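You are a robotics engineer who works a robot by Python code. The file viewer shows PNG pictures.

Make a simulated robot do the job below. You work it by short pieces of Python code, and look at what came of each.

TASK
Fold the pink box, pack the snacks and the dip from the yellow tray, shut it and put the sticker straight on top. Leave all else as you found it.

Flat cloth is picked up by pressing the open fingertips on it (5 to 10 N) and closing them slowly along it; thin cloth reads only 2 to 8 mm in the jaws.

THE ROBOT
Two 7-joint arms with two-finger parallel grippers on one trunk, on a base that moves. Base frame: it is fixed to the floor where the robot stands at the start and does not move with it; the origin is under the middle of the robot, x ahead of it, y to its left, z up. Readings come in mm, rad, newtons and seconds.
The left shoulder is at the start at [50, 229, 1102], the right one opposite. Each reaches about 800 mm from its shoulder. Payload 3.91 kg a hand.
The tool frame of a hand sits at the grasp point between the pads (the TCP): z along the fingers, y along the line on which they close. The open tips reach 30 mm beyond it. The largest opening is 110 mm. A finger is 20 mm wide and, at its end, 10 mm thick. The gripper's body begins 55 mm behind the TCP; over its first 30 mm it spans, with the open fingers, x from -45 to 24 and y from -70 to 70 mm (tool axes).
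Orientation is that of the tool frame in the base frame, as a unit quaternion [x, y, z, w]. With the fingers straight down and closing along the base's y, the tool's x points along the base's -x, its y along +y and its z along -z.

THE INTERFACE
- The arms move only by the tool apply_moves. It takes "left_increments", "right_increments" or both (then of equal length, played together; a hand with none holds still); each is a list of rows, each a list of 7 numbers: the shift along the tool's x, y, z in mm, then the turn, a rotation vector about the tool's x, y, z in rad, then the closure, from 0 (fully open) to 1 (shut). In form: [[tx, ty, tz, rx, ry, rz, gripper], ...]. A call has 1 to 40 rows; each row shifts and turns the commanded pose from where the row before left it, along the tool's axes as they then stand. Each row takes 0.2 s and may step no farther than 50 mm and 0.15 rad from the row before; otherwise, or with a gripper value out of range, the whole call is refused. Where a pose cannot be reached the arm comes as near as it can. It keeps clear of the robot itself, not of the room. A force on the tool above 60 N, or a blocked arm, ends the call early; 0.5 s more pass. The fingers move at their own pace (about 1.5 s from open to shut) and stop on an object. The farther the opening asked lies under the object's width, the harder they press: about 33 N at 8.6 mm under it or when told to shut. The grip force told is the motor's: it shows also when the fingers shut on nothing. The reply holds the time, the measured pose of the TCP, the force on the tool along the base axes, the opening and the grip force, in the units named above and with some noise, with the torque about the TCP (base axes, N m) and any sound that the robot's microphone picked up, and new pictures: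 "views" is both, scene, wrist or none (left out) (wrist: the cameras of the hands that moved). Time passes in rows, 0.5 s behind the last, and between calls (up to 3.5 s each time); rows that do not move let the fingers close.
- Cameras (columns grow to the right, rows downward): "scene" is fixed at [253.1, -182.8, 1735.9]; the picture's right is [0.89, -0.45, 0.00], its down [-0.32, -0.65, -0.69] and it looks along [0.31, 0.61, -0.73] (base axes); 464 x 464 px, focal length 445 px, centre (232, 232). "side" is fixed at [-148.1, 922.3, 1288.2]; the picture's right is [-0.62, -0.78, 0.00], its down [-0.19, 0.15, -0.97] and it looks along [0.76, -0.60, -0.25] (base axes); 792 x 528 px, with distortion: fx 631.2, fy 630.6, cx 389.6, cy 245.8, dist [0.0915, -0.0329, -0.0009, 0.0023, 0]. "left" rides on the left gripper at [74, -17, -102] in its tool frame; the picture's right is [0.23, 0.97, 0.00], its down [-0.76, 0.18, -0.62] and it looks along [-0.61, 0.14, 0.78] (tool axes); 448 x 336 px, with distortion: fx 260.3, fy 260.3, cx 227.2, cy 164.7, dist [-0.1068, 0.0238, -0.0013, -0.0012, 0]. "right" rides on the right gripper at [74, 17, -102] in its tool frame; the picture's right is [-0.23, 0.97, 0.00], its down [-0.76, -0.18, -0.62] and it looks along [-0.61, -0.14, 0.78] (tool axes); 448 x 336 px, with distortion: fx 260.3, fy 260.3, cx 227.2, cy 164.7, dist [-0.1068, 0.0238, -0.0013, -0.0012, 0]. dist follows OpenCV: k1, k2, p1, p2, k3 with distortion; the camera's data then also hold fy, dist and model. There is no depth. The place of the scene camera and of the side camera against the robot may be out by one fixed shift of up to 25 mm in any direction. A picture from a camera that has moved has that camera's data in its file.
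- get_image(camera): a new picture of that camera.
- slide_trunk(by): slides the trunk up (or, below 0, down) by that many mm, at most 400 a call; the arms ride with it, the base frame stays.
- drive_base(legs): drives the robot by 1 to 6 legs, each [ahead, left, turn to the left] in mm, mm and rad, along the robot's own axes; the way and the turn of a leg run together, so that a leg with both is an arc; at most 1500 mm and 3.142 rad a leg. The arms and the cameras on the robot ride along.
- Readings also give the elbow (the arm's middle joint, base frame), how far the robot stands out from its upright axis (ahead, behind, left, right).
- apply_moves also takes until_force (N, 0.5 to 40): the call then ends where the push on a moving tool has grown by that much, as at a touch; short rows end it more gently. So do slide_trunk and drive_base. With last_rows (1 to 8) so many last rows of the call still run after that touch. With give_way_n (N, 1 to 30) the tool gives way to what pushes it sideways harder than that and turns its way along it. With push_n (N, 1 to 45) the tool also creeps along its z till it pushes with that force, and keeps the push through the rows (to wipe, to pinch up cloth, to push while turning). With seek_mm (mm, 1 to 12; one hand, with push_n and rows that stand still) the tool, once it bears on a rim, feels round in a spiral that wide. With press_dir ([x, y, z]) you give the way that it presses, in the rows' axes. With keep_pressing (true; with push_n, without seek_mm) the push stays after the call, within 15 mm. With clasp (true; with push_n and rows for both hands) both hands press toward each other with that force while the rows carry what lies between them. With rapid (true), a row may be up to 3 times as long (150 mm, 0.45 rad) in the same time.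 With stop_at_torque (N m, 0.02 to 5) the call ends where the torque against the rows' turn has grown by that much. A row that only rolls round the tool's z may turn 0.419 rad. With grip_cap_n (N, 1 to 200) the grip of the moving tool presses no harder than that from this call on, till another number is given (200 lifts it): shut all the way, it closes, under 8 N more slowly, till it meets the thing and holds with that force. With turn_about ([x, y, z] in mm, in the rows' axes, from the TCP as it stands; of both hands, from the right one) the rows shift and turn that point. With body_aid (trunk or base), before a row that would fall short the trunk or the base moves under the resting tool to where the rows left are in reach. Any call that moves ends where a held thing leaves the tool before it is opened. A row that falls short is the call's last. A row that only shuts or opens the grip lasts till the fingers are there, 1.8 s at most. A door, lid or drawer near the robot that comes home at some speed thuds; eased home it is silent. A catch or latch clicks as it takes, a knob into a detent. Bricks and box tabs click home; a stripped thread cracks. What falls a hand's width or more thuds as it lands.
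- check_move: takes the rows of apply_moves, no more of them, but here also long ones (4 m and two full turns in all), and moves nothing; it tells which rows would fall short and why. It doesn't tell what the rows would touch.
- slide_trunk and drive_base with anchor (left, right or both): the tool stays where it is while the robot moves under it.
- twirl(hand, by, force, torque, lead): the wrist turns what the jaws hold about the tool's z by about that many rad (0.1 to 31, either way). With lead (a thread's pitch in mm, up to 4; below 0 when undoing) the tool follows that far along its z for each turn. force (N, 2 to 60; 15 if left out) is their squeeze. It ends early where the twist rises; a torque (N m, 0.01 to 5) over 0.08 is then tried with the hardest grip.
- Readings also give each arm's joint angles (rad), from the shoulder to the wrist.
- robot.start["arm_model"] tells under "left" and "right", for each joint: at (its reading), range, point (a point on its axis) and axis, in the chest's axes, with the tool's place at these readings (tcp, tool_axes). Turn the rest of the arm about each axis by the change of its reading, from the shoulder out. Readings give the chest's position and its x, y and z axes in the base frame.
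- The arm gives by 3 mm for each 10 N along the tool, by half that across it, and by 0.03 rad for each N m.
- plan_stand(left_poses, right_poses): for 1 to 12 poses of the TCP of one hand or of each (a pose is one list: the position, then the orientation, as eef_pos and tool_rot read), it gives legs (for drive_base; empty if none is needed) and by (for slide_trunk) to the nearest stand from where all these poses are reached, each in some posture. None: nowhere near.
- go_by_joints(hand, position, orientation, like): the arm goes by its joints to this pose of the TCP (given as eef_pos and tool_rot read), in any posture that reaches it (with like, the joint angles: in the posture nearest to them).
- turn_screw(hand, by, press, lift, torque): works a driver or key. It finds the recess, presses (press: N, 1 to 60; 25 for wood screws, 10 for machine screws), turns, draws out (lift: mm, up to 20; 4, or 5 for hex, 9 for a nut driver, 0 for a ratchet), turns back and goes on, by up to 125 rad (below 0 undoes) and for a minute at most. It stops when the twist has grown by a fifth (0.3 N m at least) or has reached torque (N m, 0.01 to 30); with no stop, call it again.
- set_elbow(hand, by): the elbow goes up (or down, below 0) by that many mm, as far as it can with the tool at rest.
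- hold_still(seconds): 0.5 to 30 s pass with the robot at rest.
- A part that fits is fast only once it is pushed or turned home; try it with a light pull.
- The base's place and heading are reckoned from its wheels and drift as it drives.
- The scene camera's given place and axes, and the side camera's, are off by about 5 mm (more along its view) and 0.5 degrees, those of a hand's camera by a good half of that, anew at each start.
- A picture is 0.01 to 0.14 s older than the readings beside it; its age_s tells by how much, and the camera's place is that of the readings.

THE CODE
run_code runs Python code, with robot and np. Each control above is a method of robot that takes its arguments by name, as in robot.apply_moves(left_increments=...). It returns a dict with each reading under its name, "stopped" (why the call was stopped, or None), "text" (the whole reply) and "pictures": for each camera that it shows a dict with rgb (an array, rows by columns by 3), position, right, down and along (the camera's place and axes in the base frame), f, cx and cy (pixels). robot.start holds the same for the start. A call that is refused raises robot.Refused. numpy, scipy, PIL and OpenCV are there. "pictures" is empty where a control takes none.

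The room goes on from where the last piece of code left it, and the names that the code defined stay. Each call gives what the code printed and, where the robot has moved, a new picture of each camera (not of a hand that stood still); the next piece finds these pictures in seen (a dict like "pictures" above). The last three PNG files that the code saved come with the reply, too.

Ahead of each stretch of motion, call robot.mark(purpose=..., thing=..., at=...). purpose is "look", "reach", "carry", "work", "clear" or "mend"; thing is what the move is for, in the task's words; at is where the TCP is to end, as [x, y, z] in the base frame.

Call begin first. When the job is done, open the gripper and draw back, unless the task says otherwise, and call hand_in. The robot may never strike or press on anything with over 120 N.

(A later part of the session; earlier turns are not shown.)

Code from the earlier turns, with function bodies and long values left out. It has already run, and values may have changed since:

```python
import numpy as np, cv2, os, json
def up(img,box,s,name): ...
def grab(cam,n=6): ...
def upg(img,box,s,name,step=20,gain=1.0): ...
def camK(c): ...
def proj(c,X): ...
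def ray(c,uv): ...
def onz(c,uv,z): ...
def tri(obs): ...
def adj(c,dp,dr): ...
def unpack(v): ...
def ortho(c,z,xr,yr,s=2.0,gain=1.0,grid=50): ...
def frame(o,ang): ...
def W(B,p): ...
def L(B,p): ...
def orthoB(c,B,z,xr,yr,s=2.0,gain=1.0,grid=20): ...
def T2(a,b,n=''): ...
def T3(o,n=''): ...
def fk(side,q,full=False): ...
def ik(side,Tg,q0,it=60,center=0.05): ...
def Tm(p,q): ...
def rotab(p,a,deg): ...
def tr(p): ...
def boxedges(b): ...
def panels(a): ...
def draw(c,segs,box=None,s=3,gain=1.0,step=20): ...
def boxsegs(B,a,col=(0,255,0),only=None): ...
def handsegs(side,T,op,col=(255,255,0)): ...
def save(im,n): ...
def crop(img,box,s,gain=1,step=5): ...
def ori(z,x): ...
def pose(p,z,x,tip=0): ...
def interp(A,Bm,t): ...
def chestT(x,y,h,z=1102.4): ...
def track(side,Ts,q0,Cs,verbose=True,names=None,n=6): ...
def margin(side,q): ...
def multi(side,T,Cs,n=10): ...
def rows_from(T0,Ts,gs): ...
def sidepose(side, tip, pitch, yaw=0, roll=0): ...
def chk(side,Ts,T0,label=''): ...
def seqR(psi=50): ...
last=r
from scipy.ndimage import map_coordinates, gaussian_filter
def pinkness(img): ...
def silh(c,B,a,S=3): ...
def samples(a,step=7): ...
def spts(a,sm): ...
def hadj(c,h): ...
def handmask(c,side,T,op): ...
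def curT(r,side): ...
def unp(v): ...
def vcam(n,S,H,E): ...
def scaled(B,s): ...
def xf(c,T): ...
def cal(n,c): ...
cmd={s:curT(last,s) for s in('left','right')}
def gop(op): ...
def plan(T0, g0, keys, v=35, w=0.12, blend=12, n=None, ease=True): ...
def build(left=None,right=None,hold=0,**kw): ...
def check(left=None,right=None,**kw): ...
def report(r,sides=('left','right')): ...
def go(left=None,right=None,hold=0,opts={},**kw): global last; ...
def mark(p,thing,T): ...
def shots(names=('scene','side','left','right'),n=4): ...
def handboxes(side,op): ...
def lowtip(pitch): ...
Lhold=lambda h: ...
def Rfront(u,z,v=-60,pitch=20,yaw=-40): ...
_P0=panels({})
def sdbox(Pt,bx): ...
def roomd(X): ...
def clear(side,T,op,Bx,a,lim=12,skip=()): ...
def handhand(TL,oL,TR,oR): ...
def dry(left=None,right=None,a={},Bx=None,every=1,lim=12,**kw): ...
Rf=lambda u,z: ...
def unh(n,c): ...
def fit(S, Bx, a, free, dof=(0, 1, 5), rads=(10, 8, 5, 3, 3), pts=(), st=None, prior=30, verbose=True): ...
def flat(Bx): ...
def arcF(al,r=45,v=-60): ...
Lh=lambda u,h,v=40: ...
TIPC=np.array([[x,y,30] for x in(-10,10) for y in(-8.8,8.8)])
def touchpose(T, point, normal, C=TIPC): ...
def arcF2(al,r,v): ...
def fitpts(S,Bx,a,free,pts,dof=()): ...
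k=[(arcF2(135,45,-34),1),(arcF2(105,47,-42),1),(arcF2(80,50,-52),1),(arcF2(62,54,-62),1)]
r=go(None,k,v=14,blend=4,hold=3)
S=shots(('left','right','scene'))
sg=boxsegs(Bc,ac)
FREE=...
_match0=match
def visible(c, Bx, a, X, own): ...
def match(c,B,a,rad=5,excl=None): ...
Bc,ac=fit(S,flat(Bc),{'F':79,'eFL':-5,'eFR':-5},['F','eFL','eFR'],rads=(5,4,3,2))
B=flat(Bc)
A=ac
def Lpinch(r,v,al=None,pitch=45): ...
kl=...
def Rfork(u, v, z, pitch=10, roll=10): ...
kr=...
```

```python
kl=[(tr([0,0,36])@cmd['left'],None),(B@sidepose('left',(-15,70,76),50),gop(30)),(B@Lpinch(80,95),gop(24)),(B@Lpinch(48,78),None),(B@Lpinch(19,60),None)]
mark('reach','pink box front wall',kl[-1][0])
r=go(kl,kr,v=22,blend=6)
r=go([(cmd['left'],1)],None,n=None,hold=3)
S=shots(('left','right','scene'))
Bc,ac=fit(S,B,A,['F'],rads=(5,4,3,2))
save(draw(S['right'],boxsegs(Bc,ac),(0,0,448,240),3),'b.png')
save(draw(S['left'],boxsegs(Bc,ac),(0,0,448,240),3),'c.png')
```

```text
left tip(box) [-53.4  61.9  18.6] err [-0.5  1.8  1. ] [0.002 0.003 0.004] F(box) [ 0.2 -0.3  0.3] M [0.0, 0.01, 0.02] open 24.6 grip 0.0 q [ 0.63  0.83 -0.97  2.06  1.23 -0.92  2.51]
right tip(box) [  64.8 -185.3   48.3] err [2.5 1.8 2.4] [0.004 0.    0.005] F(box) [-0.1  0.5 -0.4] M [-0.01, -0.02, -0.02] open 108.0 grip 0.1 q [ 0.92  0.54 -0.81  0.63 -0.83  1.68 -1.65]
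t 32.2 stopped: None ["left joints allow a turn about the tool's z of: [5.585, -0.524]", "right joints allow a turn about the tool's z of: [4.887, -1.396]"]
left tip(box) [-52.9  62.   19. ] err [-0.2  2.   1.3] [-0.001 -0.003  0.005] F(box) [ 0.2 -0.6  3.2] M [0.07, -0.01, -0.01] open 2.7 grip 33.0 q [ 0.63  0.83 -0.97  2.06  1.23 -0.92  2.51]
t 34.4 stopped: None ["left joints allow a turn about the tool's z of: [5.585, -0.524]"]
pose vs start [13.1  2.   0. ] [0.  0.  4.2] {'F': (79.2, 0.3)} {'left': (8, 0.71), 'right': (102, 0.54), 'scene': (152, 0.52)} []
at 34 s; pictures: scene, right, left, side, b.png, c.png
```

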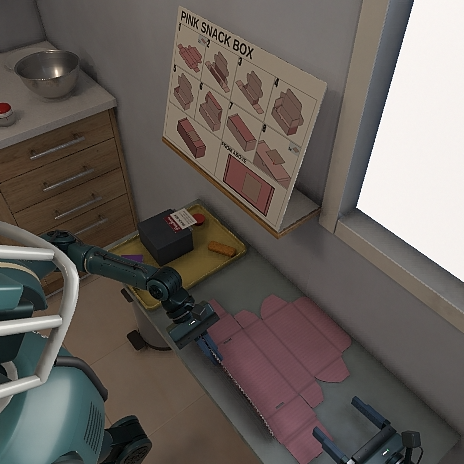

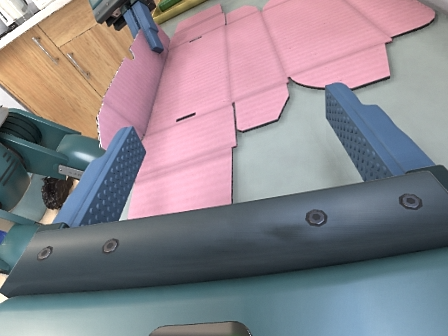

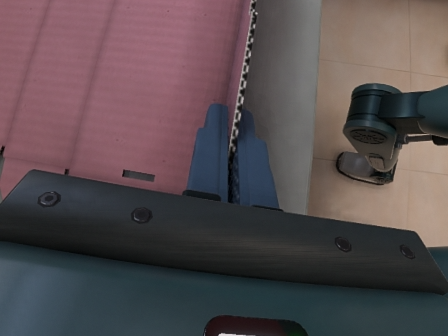

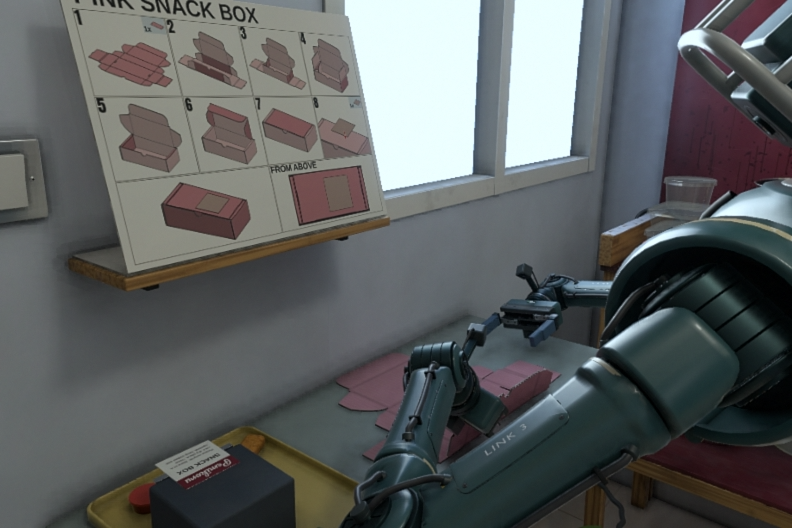

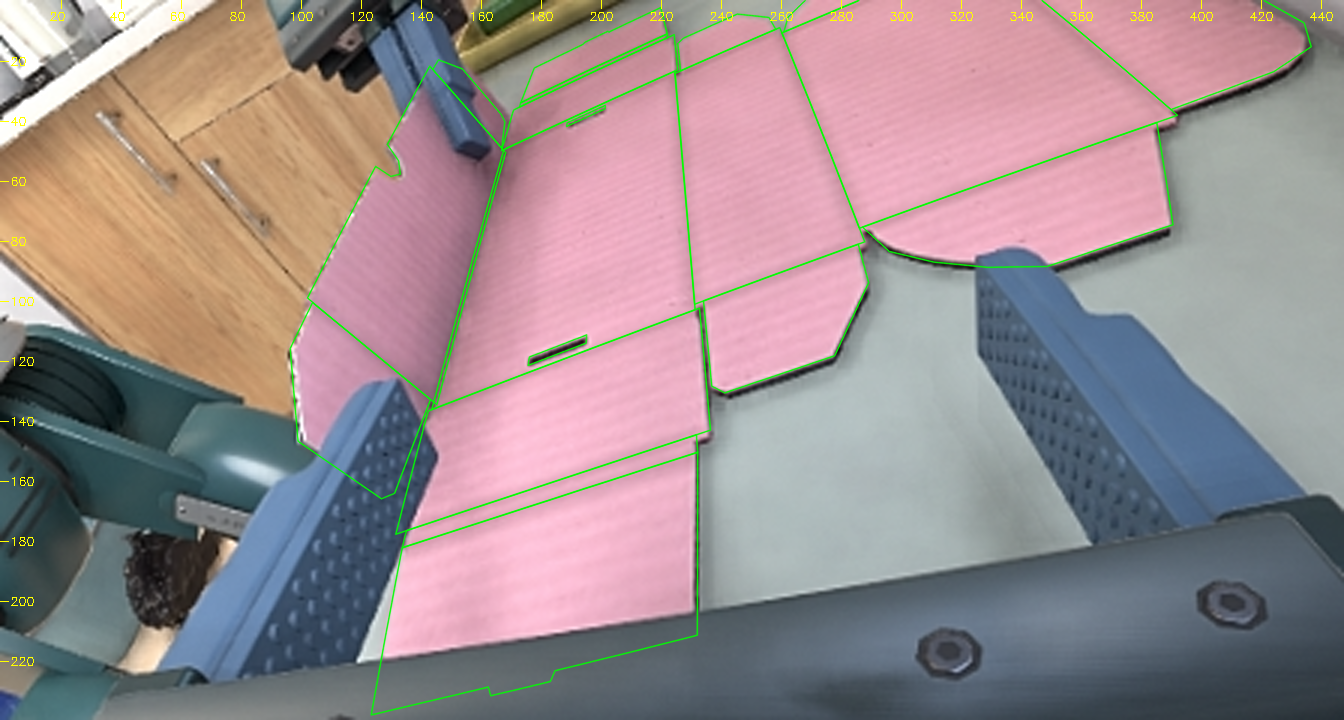

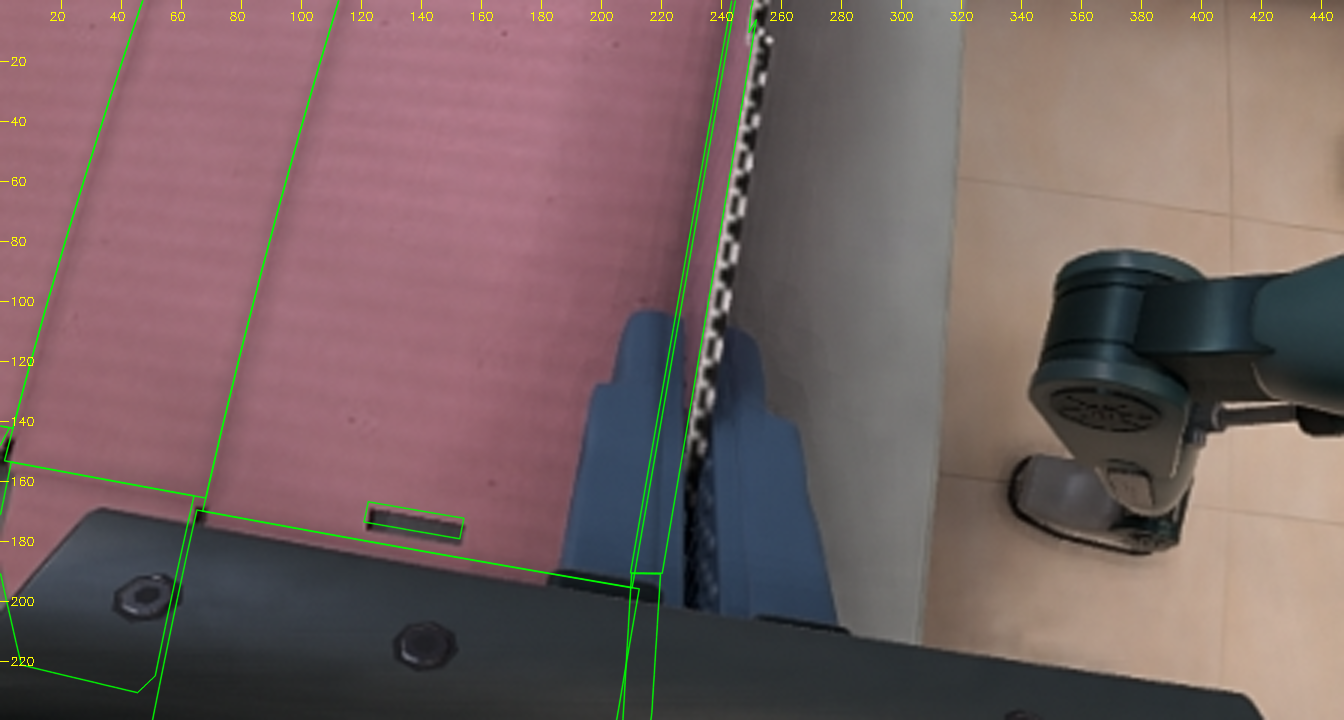

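```python
def sync(*sides):
    for s in sides: cmd[s]=curT(last,s)
B=flat(Bc); A=ac; ZTAB=780.7
def inB(M,T): return B@M@np.linalg.inv(B)@T
L0=cmd['left'].copy(); Bg=B.copy()
tilt=lambda d,sh: inB(tr(sh)@rotab((-49.5,0,-1),(0,1,0),-d),L0)
kl=[(tilt(8,[-8,-3,5]),None),(tilt(20,[-16,-7,10]),None),(tilt(30,[-20,-10,12]),None)]
mark('work','pink box',kl[-1][0])
r=go(kl,None,v=20,w=0.09,blend=6,hold=3)
S=shots(('left','right','scene'))
for t0 in (18,26):
    Bt=B@tr([-20,-10,12])@rotab((-49.5,0,-1),(0,1,0),-t0)
    Bc,ac=fit(S,Bt,{**A,'F':79-30+t0,'B':-4},['F','B','Lid'],dof=range(6),rads=(12,10,6,4,3,2))
save(draw(S['right'],boxsegs(Bc,ac),(0,0,448,240),3),'b.png')
save(draw(S['scene'],boxsegs(Bc,ac),(160,250,380,464),5,1.6),'a.png')
```

```text
left tip(box) [-82.1  49.1  25. ] err [0.6 1.5 0.3] [-0.001  0.001  0.003] F(box) [ 1.1  1.1 -0.4] M [0.02, 0.03, 0.01] open 2.7 grip 33.3 q [ 0.33  0.86 -0.97  2.32  0.43 -0.72  2.62]
t 36.7 stopped: None ["left joints allow a turn about the tool's z of: [6.283, -1.396]"]
pose vs start [-5.1 -8.3 11.9] [-0.  -1.6  4. ] {'F': (49.8, 0.5), 'B': (1.9, 0.8), 'Lid': (-2.5, 0.8)} {'left': (49, 0.25), 'right': (100, 0.27), 'scene': (139, 0.26)} []
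pose vs start [-5.1 -8.3 11.8] [-0.  -1.6  4. ] {'F': (49.8, 0.5), 'B': (2.0, 0.8), 'Lid': (-2.6, 0.8)} {'left': (49, 0.25), 'right': (100, 0.29), 'scene': (139, 0.26)} []
at 37 s; pictures: scene, left, side, b.png, a.png
```

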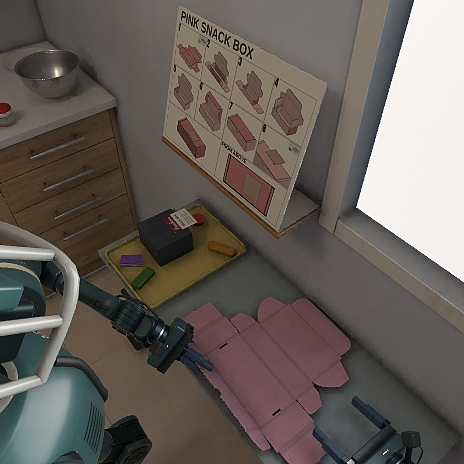

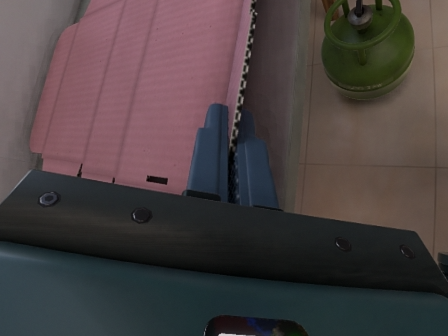

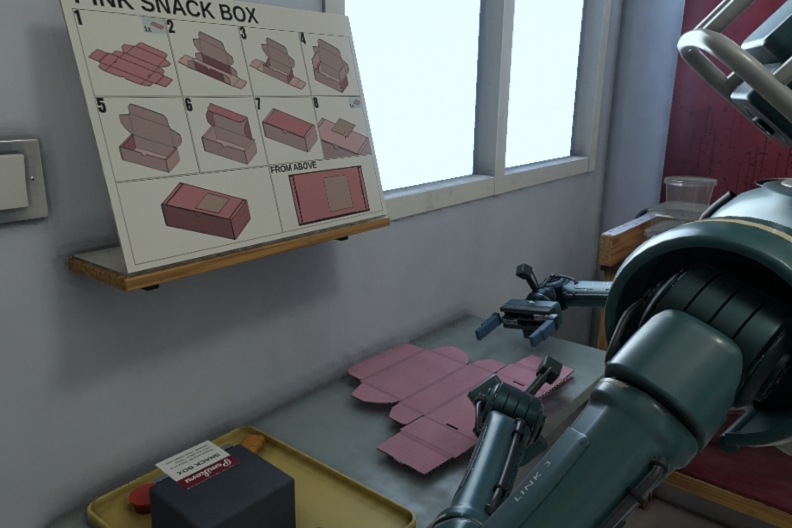

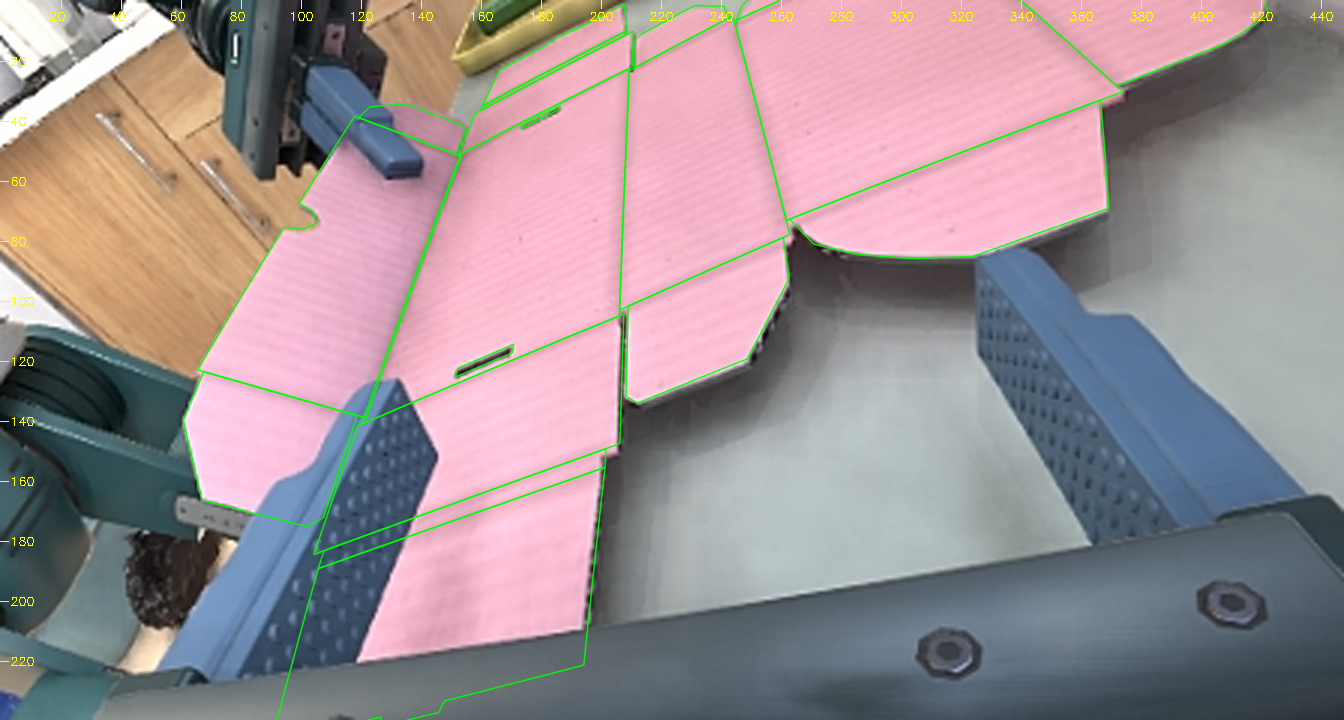

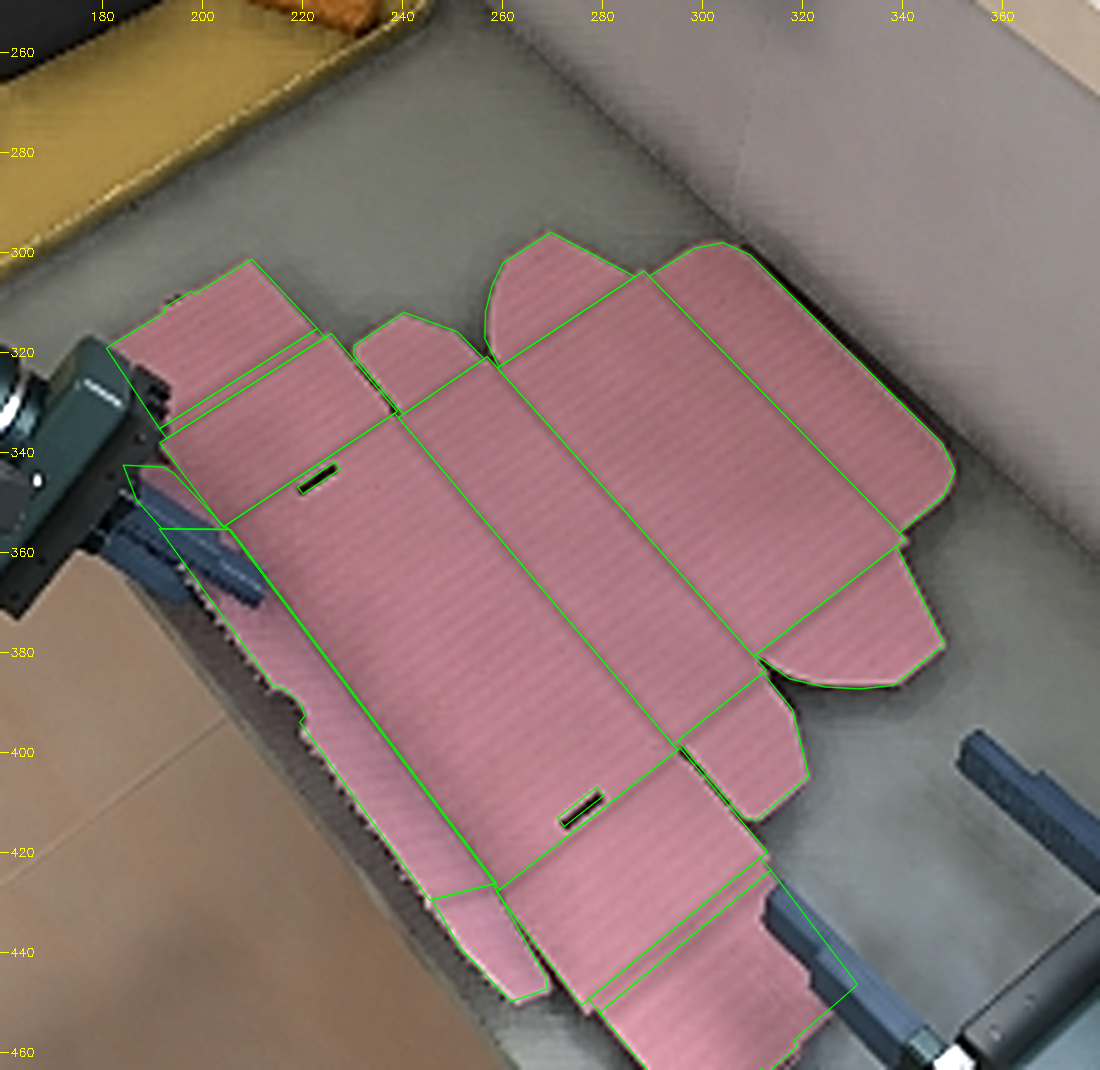

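```python
A=ac; A['B']=0; A['Lid']=0
kl=[(tilt(43,[-18,-10,22]),None)]
M=kl[0][0]@np.linalg.inv(cmd['left']); Bt=M@Bc
Bf=Bg@tr([-18,-10,0])   # where the blank will lie again
check(kl,None)
print(L(Bf,W(Bt,[[143,-92,0],[30,-92,0],[49.5,-220,0]])).round(1))
for z in (40,44,48):
  for v_ in (-165,-72):
    T=Bf@Rfork(136,v_,z,10,16); print(z,v_,clear('right',T,110,Bt,A,14))
T=Bf@Rfork(136,-72,44,10,16); check(None,[(Bf@Rfork(136,-165,44,10,16),0),(T,0)])
print(clear('left',kl[0][0],3,Bt,A,14,skip=('F',)))
```

```text
4 rows: every row is in reach
[[ 137.6  -91.4   69.3]
 [  28.3  -91.    40.8]
 [  46.7 -219.1   45.8]]
40 -165 [(11.2, 'f-', 'iR'), (12.1, 'f-', 'sR')]
40 -72 [(1.4, 'ring', 'iR'), (1.9, 'body', 'iR'), (1.9, 'body', 'sR'), (4.4, 'body', 'oR'), (9.1, 'motor', 'iR'), (11.3, 'f-', 'base'), (13.4, 'body', 'eBR')]
44 -165 []
44 -72 [(4.5, 'ring', 'iR'), (5.6, 'body', 'oR'), (5.7, 'body', 'iR'), (5.7, 'body', 'sR'), (8.1, 'motor', 'iR'), (13.7, 'f+3', 'wR')]
48 -165 []
48 -72 [(7.0, 'motor', 'iR'), (8.2, 'ring', 'iR'), (8.5, 'body', 'oR'), (9.4, 'body', 'iR'), (9.4, 'body', 'sR'), (10.4, 'f+2', 'wR'), (10.6, 'f+3', 'wR')]
6 rows: every row is in reach
[(-0.1, 'f-2', 'eFL'), (3.1, 'f+2', 'eFL'), (13.5, 'f-', 'base'), (13.8, 'f+', 'base')]
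at 37 s; pictures: scene, side
```

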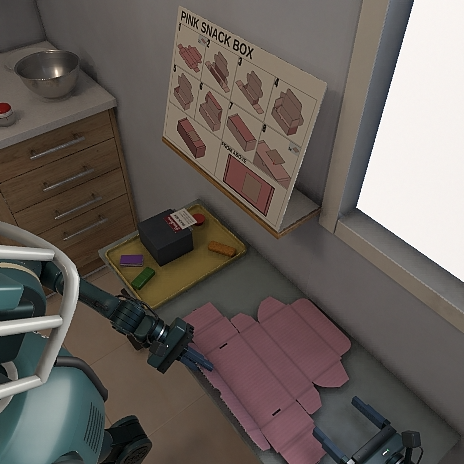

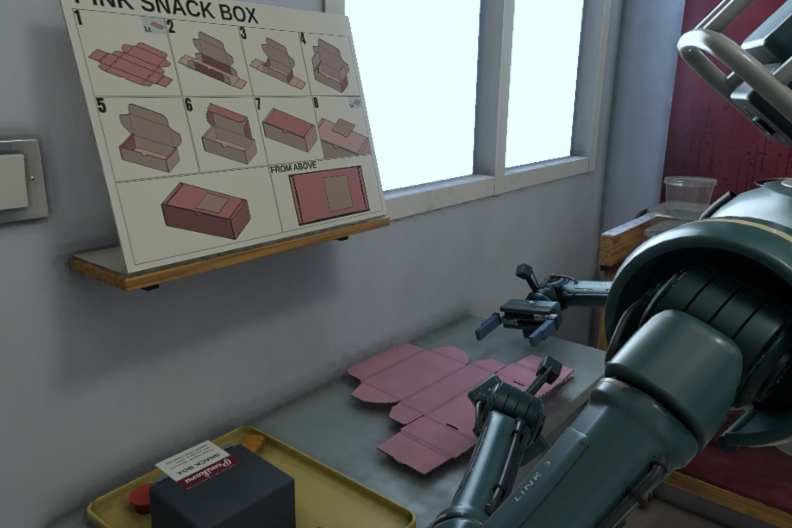

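```python
sync('right')
mark('work','pink box',kl[-1][0])
r=go(kl,[(Bf@Rfork(136,-165,47,10,16),0)],v=15,w=0.07,blend=6,hold=2)
S=shots(('left','right','scene'))
Bc,ac=fit(S,Bt,A,['F','B'],dof=range(6),rads=(8,6,4,3,2))
save(draw(S['right'],boxsegs(Bc,ac),(0,0,448,240),3),'b.png')
for z in (42,47): print(z,clear('right',Bf@Rfork(136,-72,z,10,16),110,Bc,ac,14))
```

```text
left tip(box) [-83.1  49.2  30.8] err [ 0.4  1.5 -0.4] [0.004 0.003 0.002] F(box) [ 0.3 -0.1 -0.2] M [0.02, 0.09, 0.01] open 2.7 grip 33.1 q [ 0.18  0.83 -0.92  2.33  0.12 -0.62  2.59]
right tip(box) [  60.7 -178.3   51.6] err [-1.5 -1.9 -0.9] [-0.004 -0.003 -0.001] F(box) [0.7 0.7 0.1] M [-0.01, -0.01, -0.02] open 108.0 grip 0.2 q [ 0.91  0.55 -0.82  0.7  -0.82  1.65 -1.51]
t 38.4 stopped: None ["left joints allow a turn about the tool's z of: [6.283, -1.571]", "right joints allow a turn about the tool's z of: [4.712, -1.571]"]
pose vs start [-3.9 -8.4 32.8] [  0.6 -13.6   4.3] {'F': (47.9, 0.6), 'B': (-1.3, 0.3)} {'left': (42, 0.25), 'right': (73, 0.29), 'scene': (145, 0.26)} []
42 [(3.7, 'ring', 'iR'), (4.8, 'body', 'iR'), (4.8, 'body', 'sR'), (5.2, 'body', 'oR'), (6.4, 'motor', 'iR'), (11.0, 'f+2', 'wR'), (11.6, 'f+3', 'wR')]
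47 [(5.1, 'motor', 'iR'), (6.1, 'f+2', 'wR'), (8.4, 'ring', 'iR'), (8.7, 'body', 'oR'), (8.8, 'f+3', 'wR'), (9.6, 'body', 'iR'), (9.6, 'body', 'sR')]
at 38 s; pictures: scene, right, left, side, b.png
```

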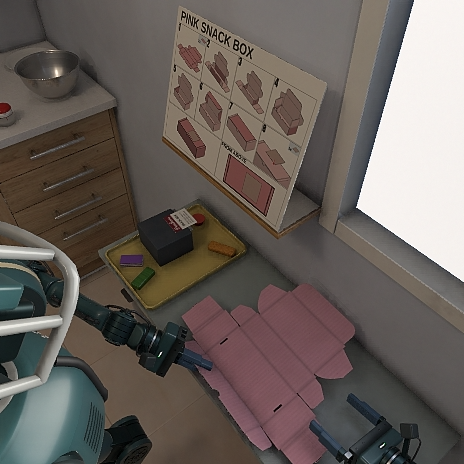

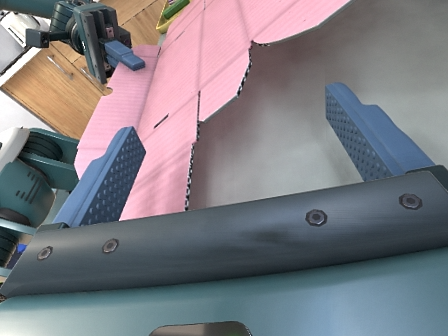

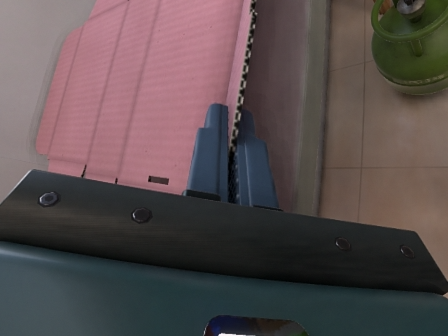

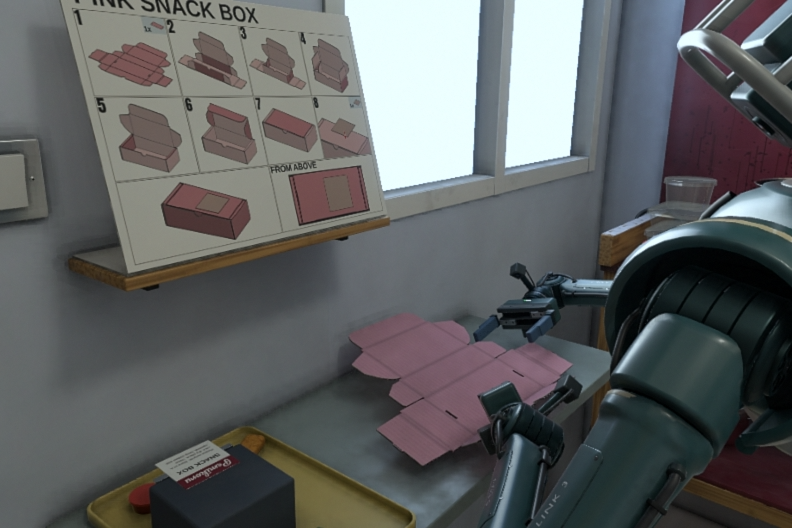

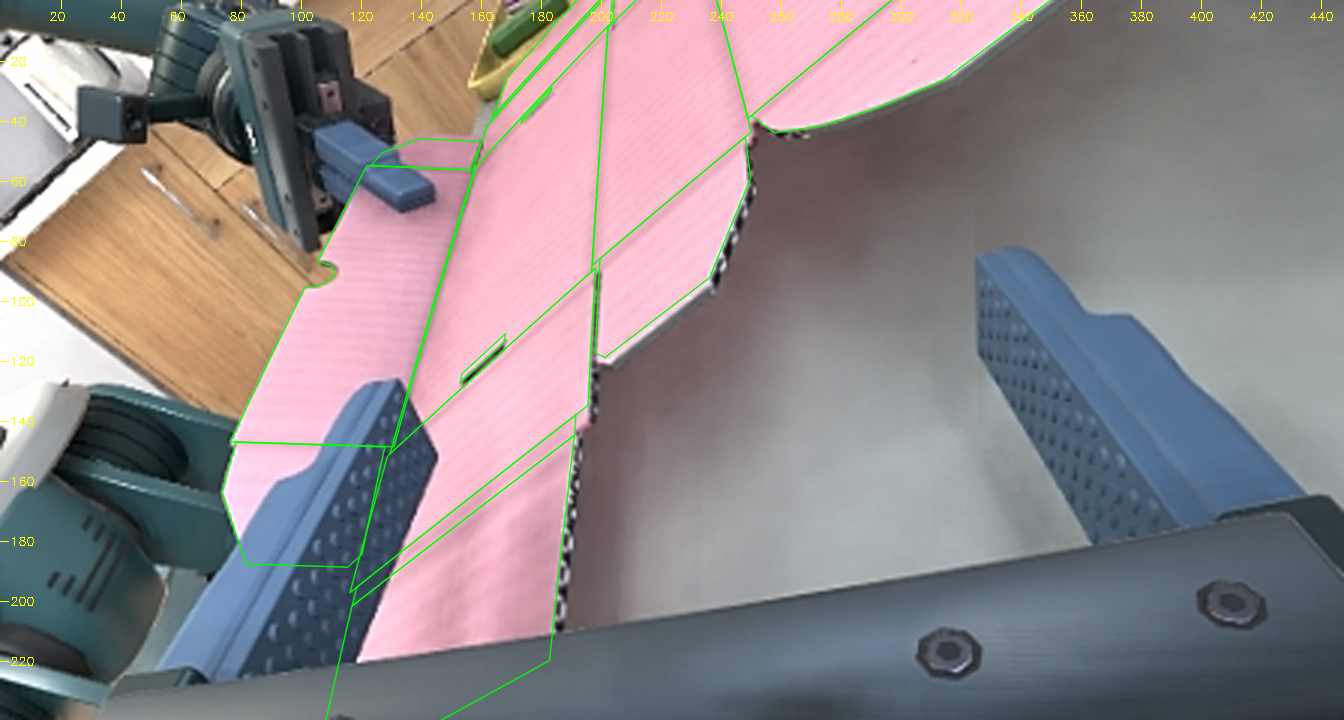

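```python
T=Bf@Rfork(139,-70,46,10,16)
mark('reach','pink box lid',T)
r=go(None,[(T,0)],v=25,blend=0)
kl=[(tilt(25,[-18,-10,9]),None),(tilt(6,[-18,-10,1.5]),None)]
mark('work','pink box',kl[-1][0])
r=go(kl,None,v=20,w=0.1,blend=6,hold=2); report(r,['right'])
S=shots(('left','right','scene'))
Bt=Bf@rotab((-49.5,0,-1),(0,1,0),-12)
Bc,ac=fit(S,Bt,{**A,'F':85,'B':3},['F','B','Lid','wR'],dof=range(6),rads=(10,8,6,4,3,2))
save(draw(S['right'],boxsegs(Bc,ac),(0,0,448,240),3),'b.png')
save(draw(S['scene'],boxsegs(Bc,ac),(160,250,380,464),5,1.6),'a.png')
```

```text
right tip(box) [ 64.6 -81.8  49.1] err [-0.8 -0.2 -2.4] [-0.005 -0.002 -0.002] F(box) [-0.3 -1.6 -0.3] M [0.02, -0.03, 0.01] open 108.0 grip 0.0 q [ 0.85  0.47 -0.84  0.91 -0.85  1.42 -1.4 ]
t 40.1 stopped: None ["right joints allow a turn about the tool's z of: [4.712, -1.571]"]
left tip(box) [-73.6  49.1  18.1] err [ 0.3  1.6 -0.5] [-0.003 -0.005  0.003] F(box) [-0.6 -0.7 -0.5] M [-0.04, -0.04, -0.09] open 2.7 grip 33.0 q [ 0.58  0.85 -1.    2.17  1.03 -0.87  2.59]
t 42.4 stopped: None ["left joints allow a turn about the tool's z of: [6.283, -1.047]"]
right tip(box) [ 64.6 -82.   49.1] err [-0.9 -0.4 -2.4] [-0.003 -0.002 -0.005] F(box) [-0.   0.9 -0.4] M [0.01, 0.01, 0.02] open 108.1 grip 0.2 q [ 0.85  0.47 -0.84  0.92 -0.85  1.42 -1.4 ]
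t 42.4 stopped: None ["left joints allow a turn about the tool's z of: [6.283, -1.047]"]
pose vs start [-8.  -8.2 14.7] [  0.6 -16.3   3.9] {'F': (89.9, 0.3), 'B': (-0.8, 0.9), 'Lid': (2.9, 1.1), 'wR': (10.3, 1.2)} {'left': (8, 0.38), 'right': (76, 0.28), 'scene': (157, 0.28)} []
at 42 s; pictures: scene, right, left, side, b.png, a.png
```

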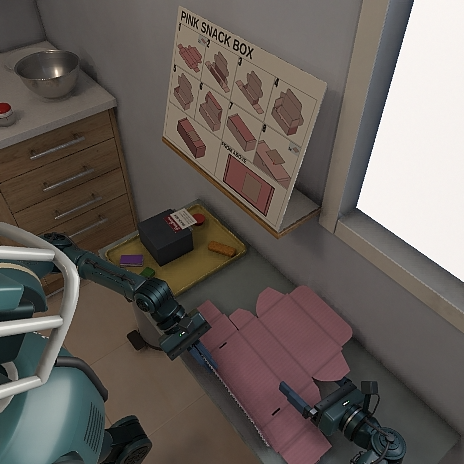

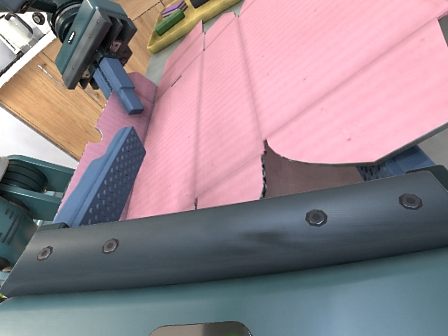

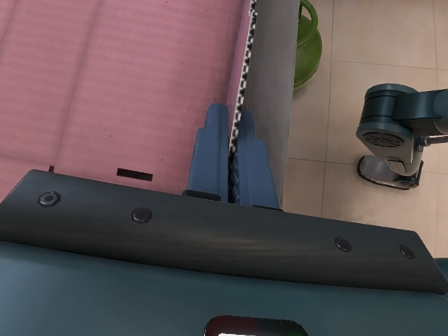

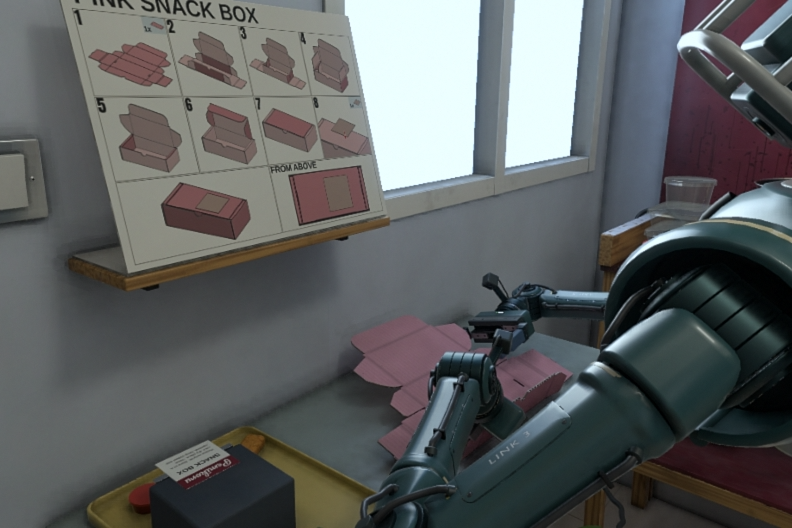

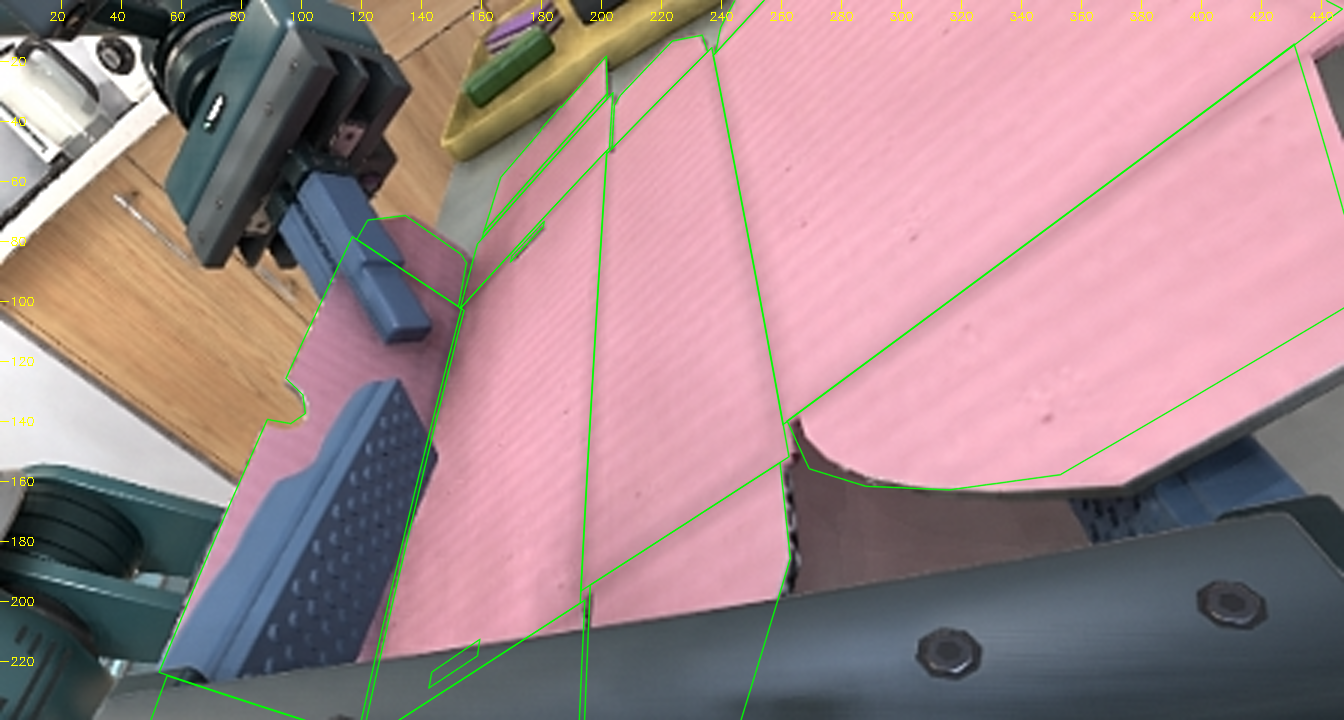

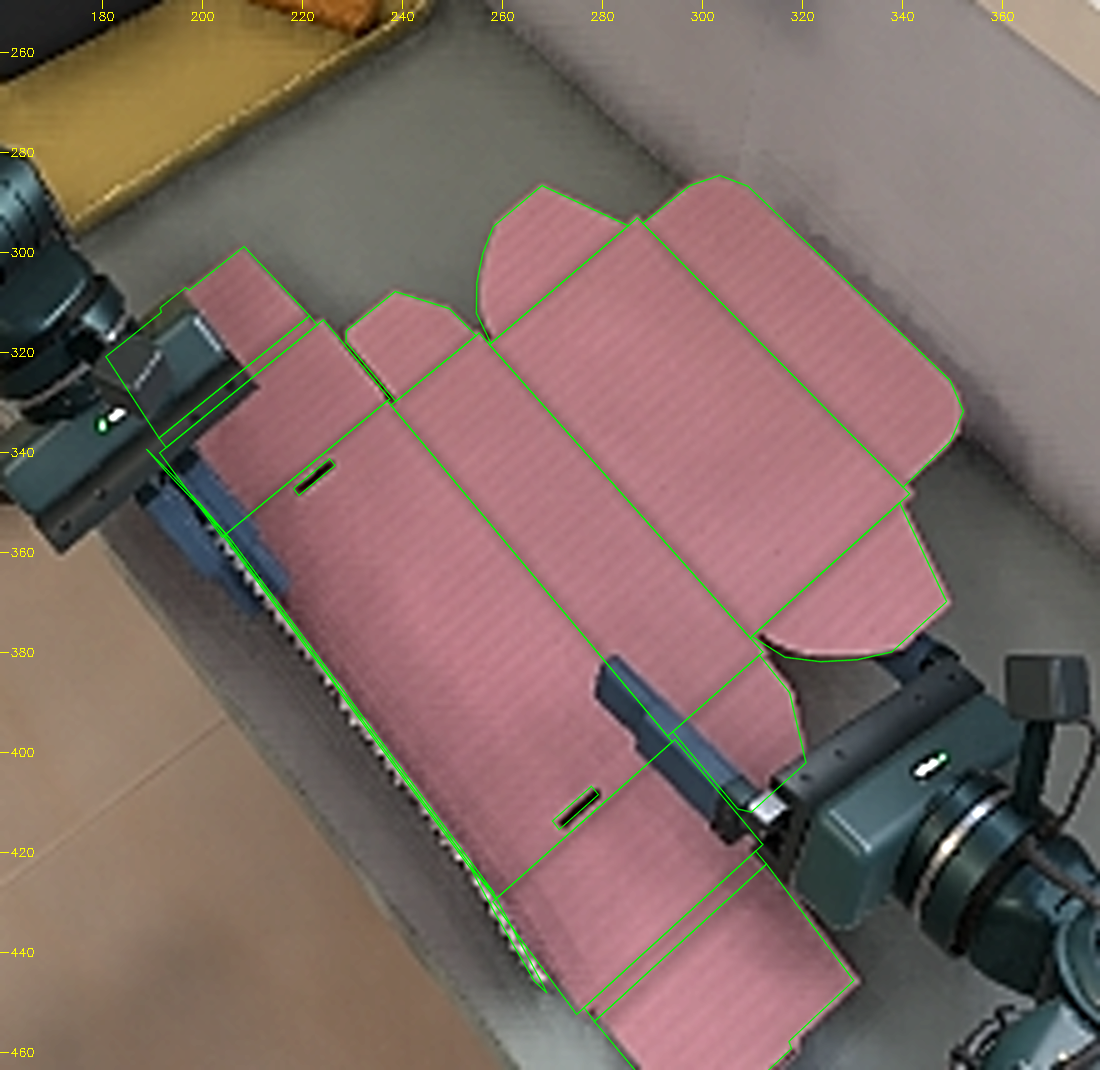

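```python
B=flat(Bc)@tr([2,0,0]); A=ac
Lp=lambda h,u=-6,v=69: B@sidepose('left',(u,v,lowtip(35)+h),35)
L1=cmd['left']
k=[(tr(B[:3,:3]@[-3,2,3])@L1,gop(44)),(inB(tr([-8,22,48]),L1),gop(50)),(Lp(55,-25,82),None),(Lp(38,-8,72),None),(Lp(24),None)]
dry(k,None,a={**A,'F':68},Bx=Bc,lim=6,v=20,blend=5); check(k+[(Lp(-12),None)],None)
mark('reach','pink box',Lp(0))
r=go(k,None,v=20,blend=5)
mark('work','pink box',Lp(0))
r=go([(Lp(-12),None)],None,v=6,blend=0,hold=3); report(r,['right'])
S=shots(('left','right','scene'))
Bc,ac=fit(S,B,{**A,'F':70,'B':28,'Lid':5,'wR':10},['F','B','Lid','wR'],dof=range(6),rads=(10,8,6,4,3,2))
save(draw(S['right'],boxsegs(Bc,ac),(0,0,448,240),3),'b.png')
save(draw(S['scene'],boxsegs(Bc,ac),(160,250,380,464),5,1.6),'a.png')
```

```text
0 {'left': [(-4.4, 'f+2', 'F'), (-4.3, 'f+', 'F'), (0.2, 'f+2', 'eFL')]} hands 143.2
1 {'left': [(-6.6, 'f+2', 'F'), (-1.3, 'f+', 'F'), (0.3, 'f+2', 'eFL')]} hands 140.5
2 {'left': [(4.1, 'f+2', 'F'), (5.1, 'f+2', 'eFL'), (5.4, 'f+', 'F')]} hands 137.6
3 {'left': [(3.1, 'f+', 'F'), (3.2, 'f+2', 'F')]} hands 142.1
4 {'left': [(1.0, 'f+', 'F')]} hands 148.2
11 {'left': [(1.8, 'f-', 'base')]} hands 138.8
11 rows: every row is in reach
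left tip(box) [-3.8 71.6 31.3] err [ 1.5  2.9 -0.9] [ 0.    -0.006  0.005] F(box) [ 0.3 -0.2 -0.4] M [-0.03, 0.01, 0.0] open 50.4 grip 0.1 q [ 0.67  0.79 -0.91  1.82  1.69 -0.95  2.24]
t 45.6 stopped: None ["left joints allow a turn about the tool's z of: [5.236, -0.698]"]
left tip(box) [-2.8 68.8  8.1] err [ 2.9  0.8 11.3] [-0.027 -0.01   0.005] F(box) [ 0.4  0.7 22.5] M [-0.48, 0.17, -0.03] open 49.9 grip 0.1 q [ 0.62  0.77 -0.91  1.76  1.71 -0.92  2.14]
t 47.9 stopped: None ["left joints allow a turn about the tool's z of: [5.061, -0.873]"]
right tip(box) [ 85.1 -73.7  50.4] err [-0.4 -1.1 -1.2] [-0.002 -0.001 -0.004] F(box) [ 0.2 -0.4 -3.8] M [-0.04, 0.16, -0.04] open 108.3 grip 1.1 q [ 0.85  0.47 -0.84  0.92 -0.85  1.42 -1.4 ]
t 47.9 stopped: None ["left joints allow a turn about the tool's z of: [5.061, -0.873]"]
pose vs start [ -4.7 -11.    5.3] [-1.8  2.4  3.9] {'F': (80.7, 0.6), 'B': (23.7, 1.2), 'Lid': (11.8, 1.4), 'wR': (6.4, 0.8)} {'left': (14, 0.51), 'right': (56, 0.74), 'scene': (133, 0.57)} []
at 48 s; pictures: scene, left, side, b.png, a.png
```

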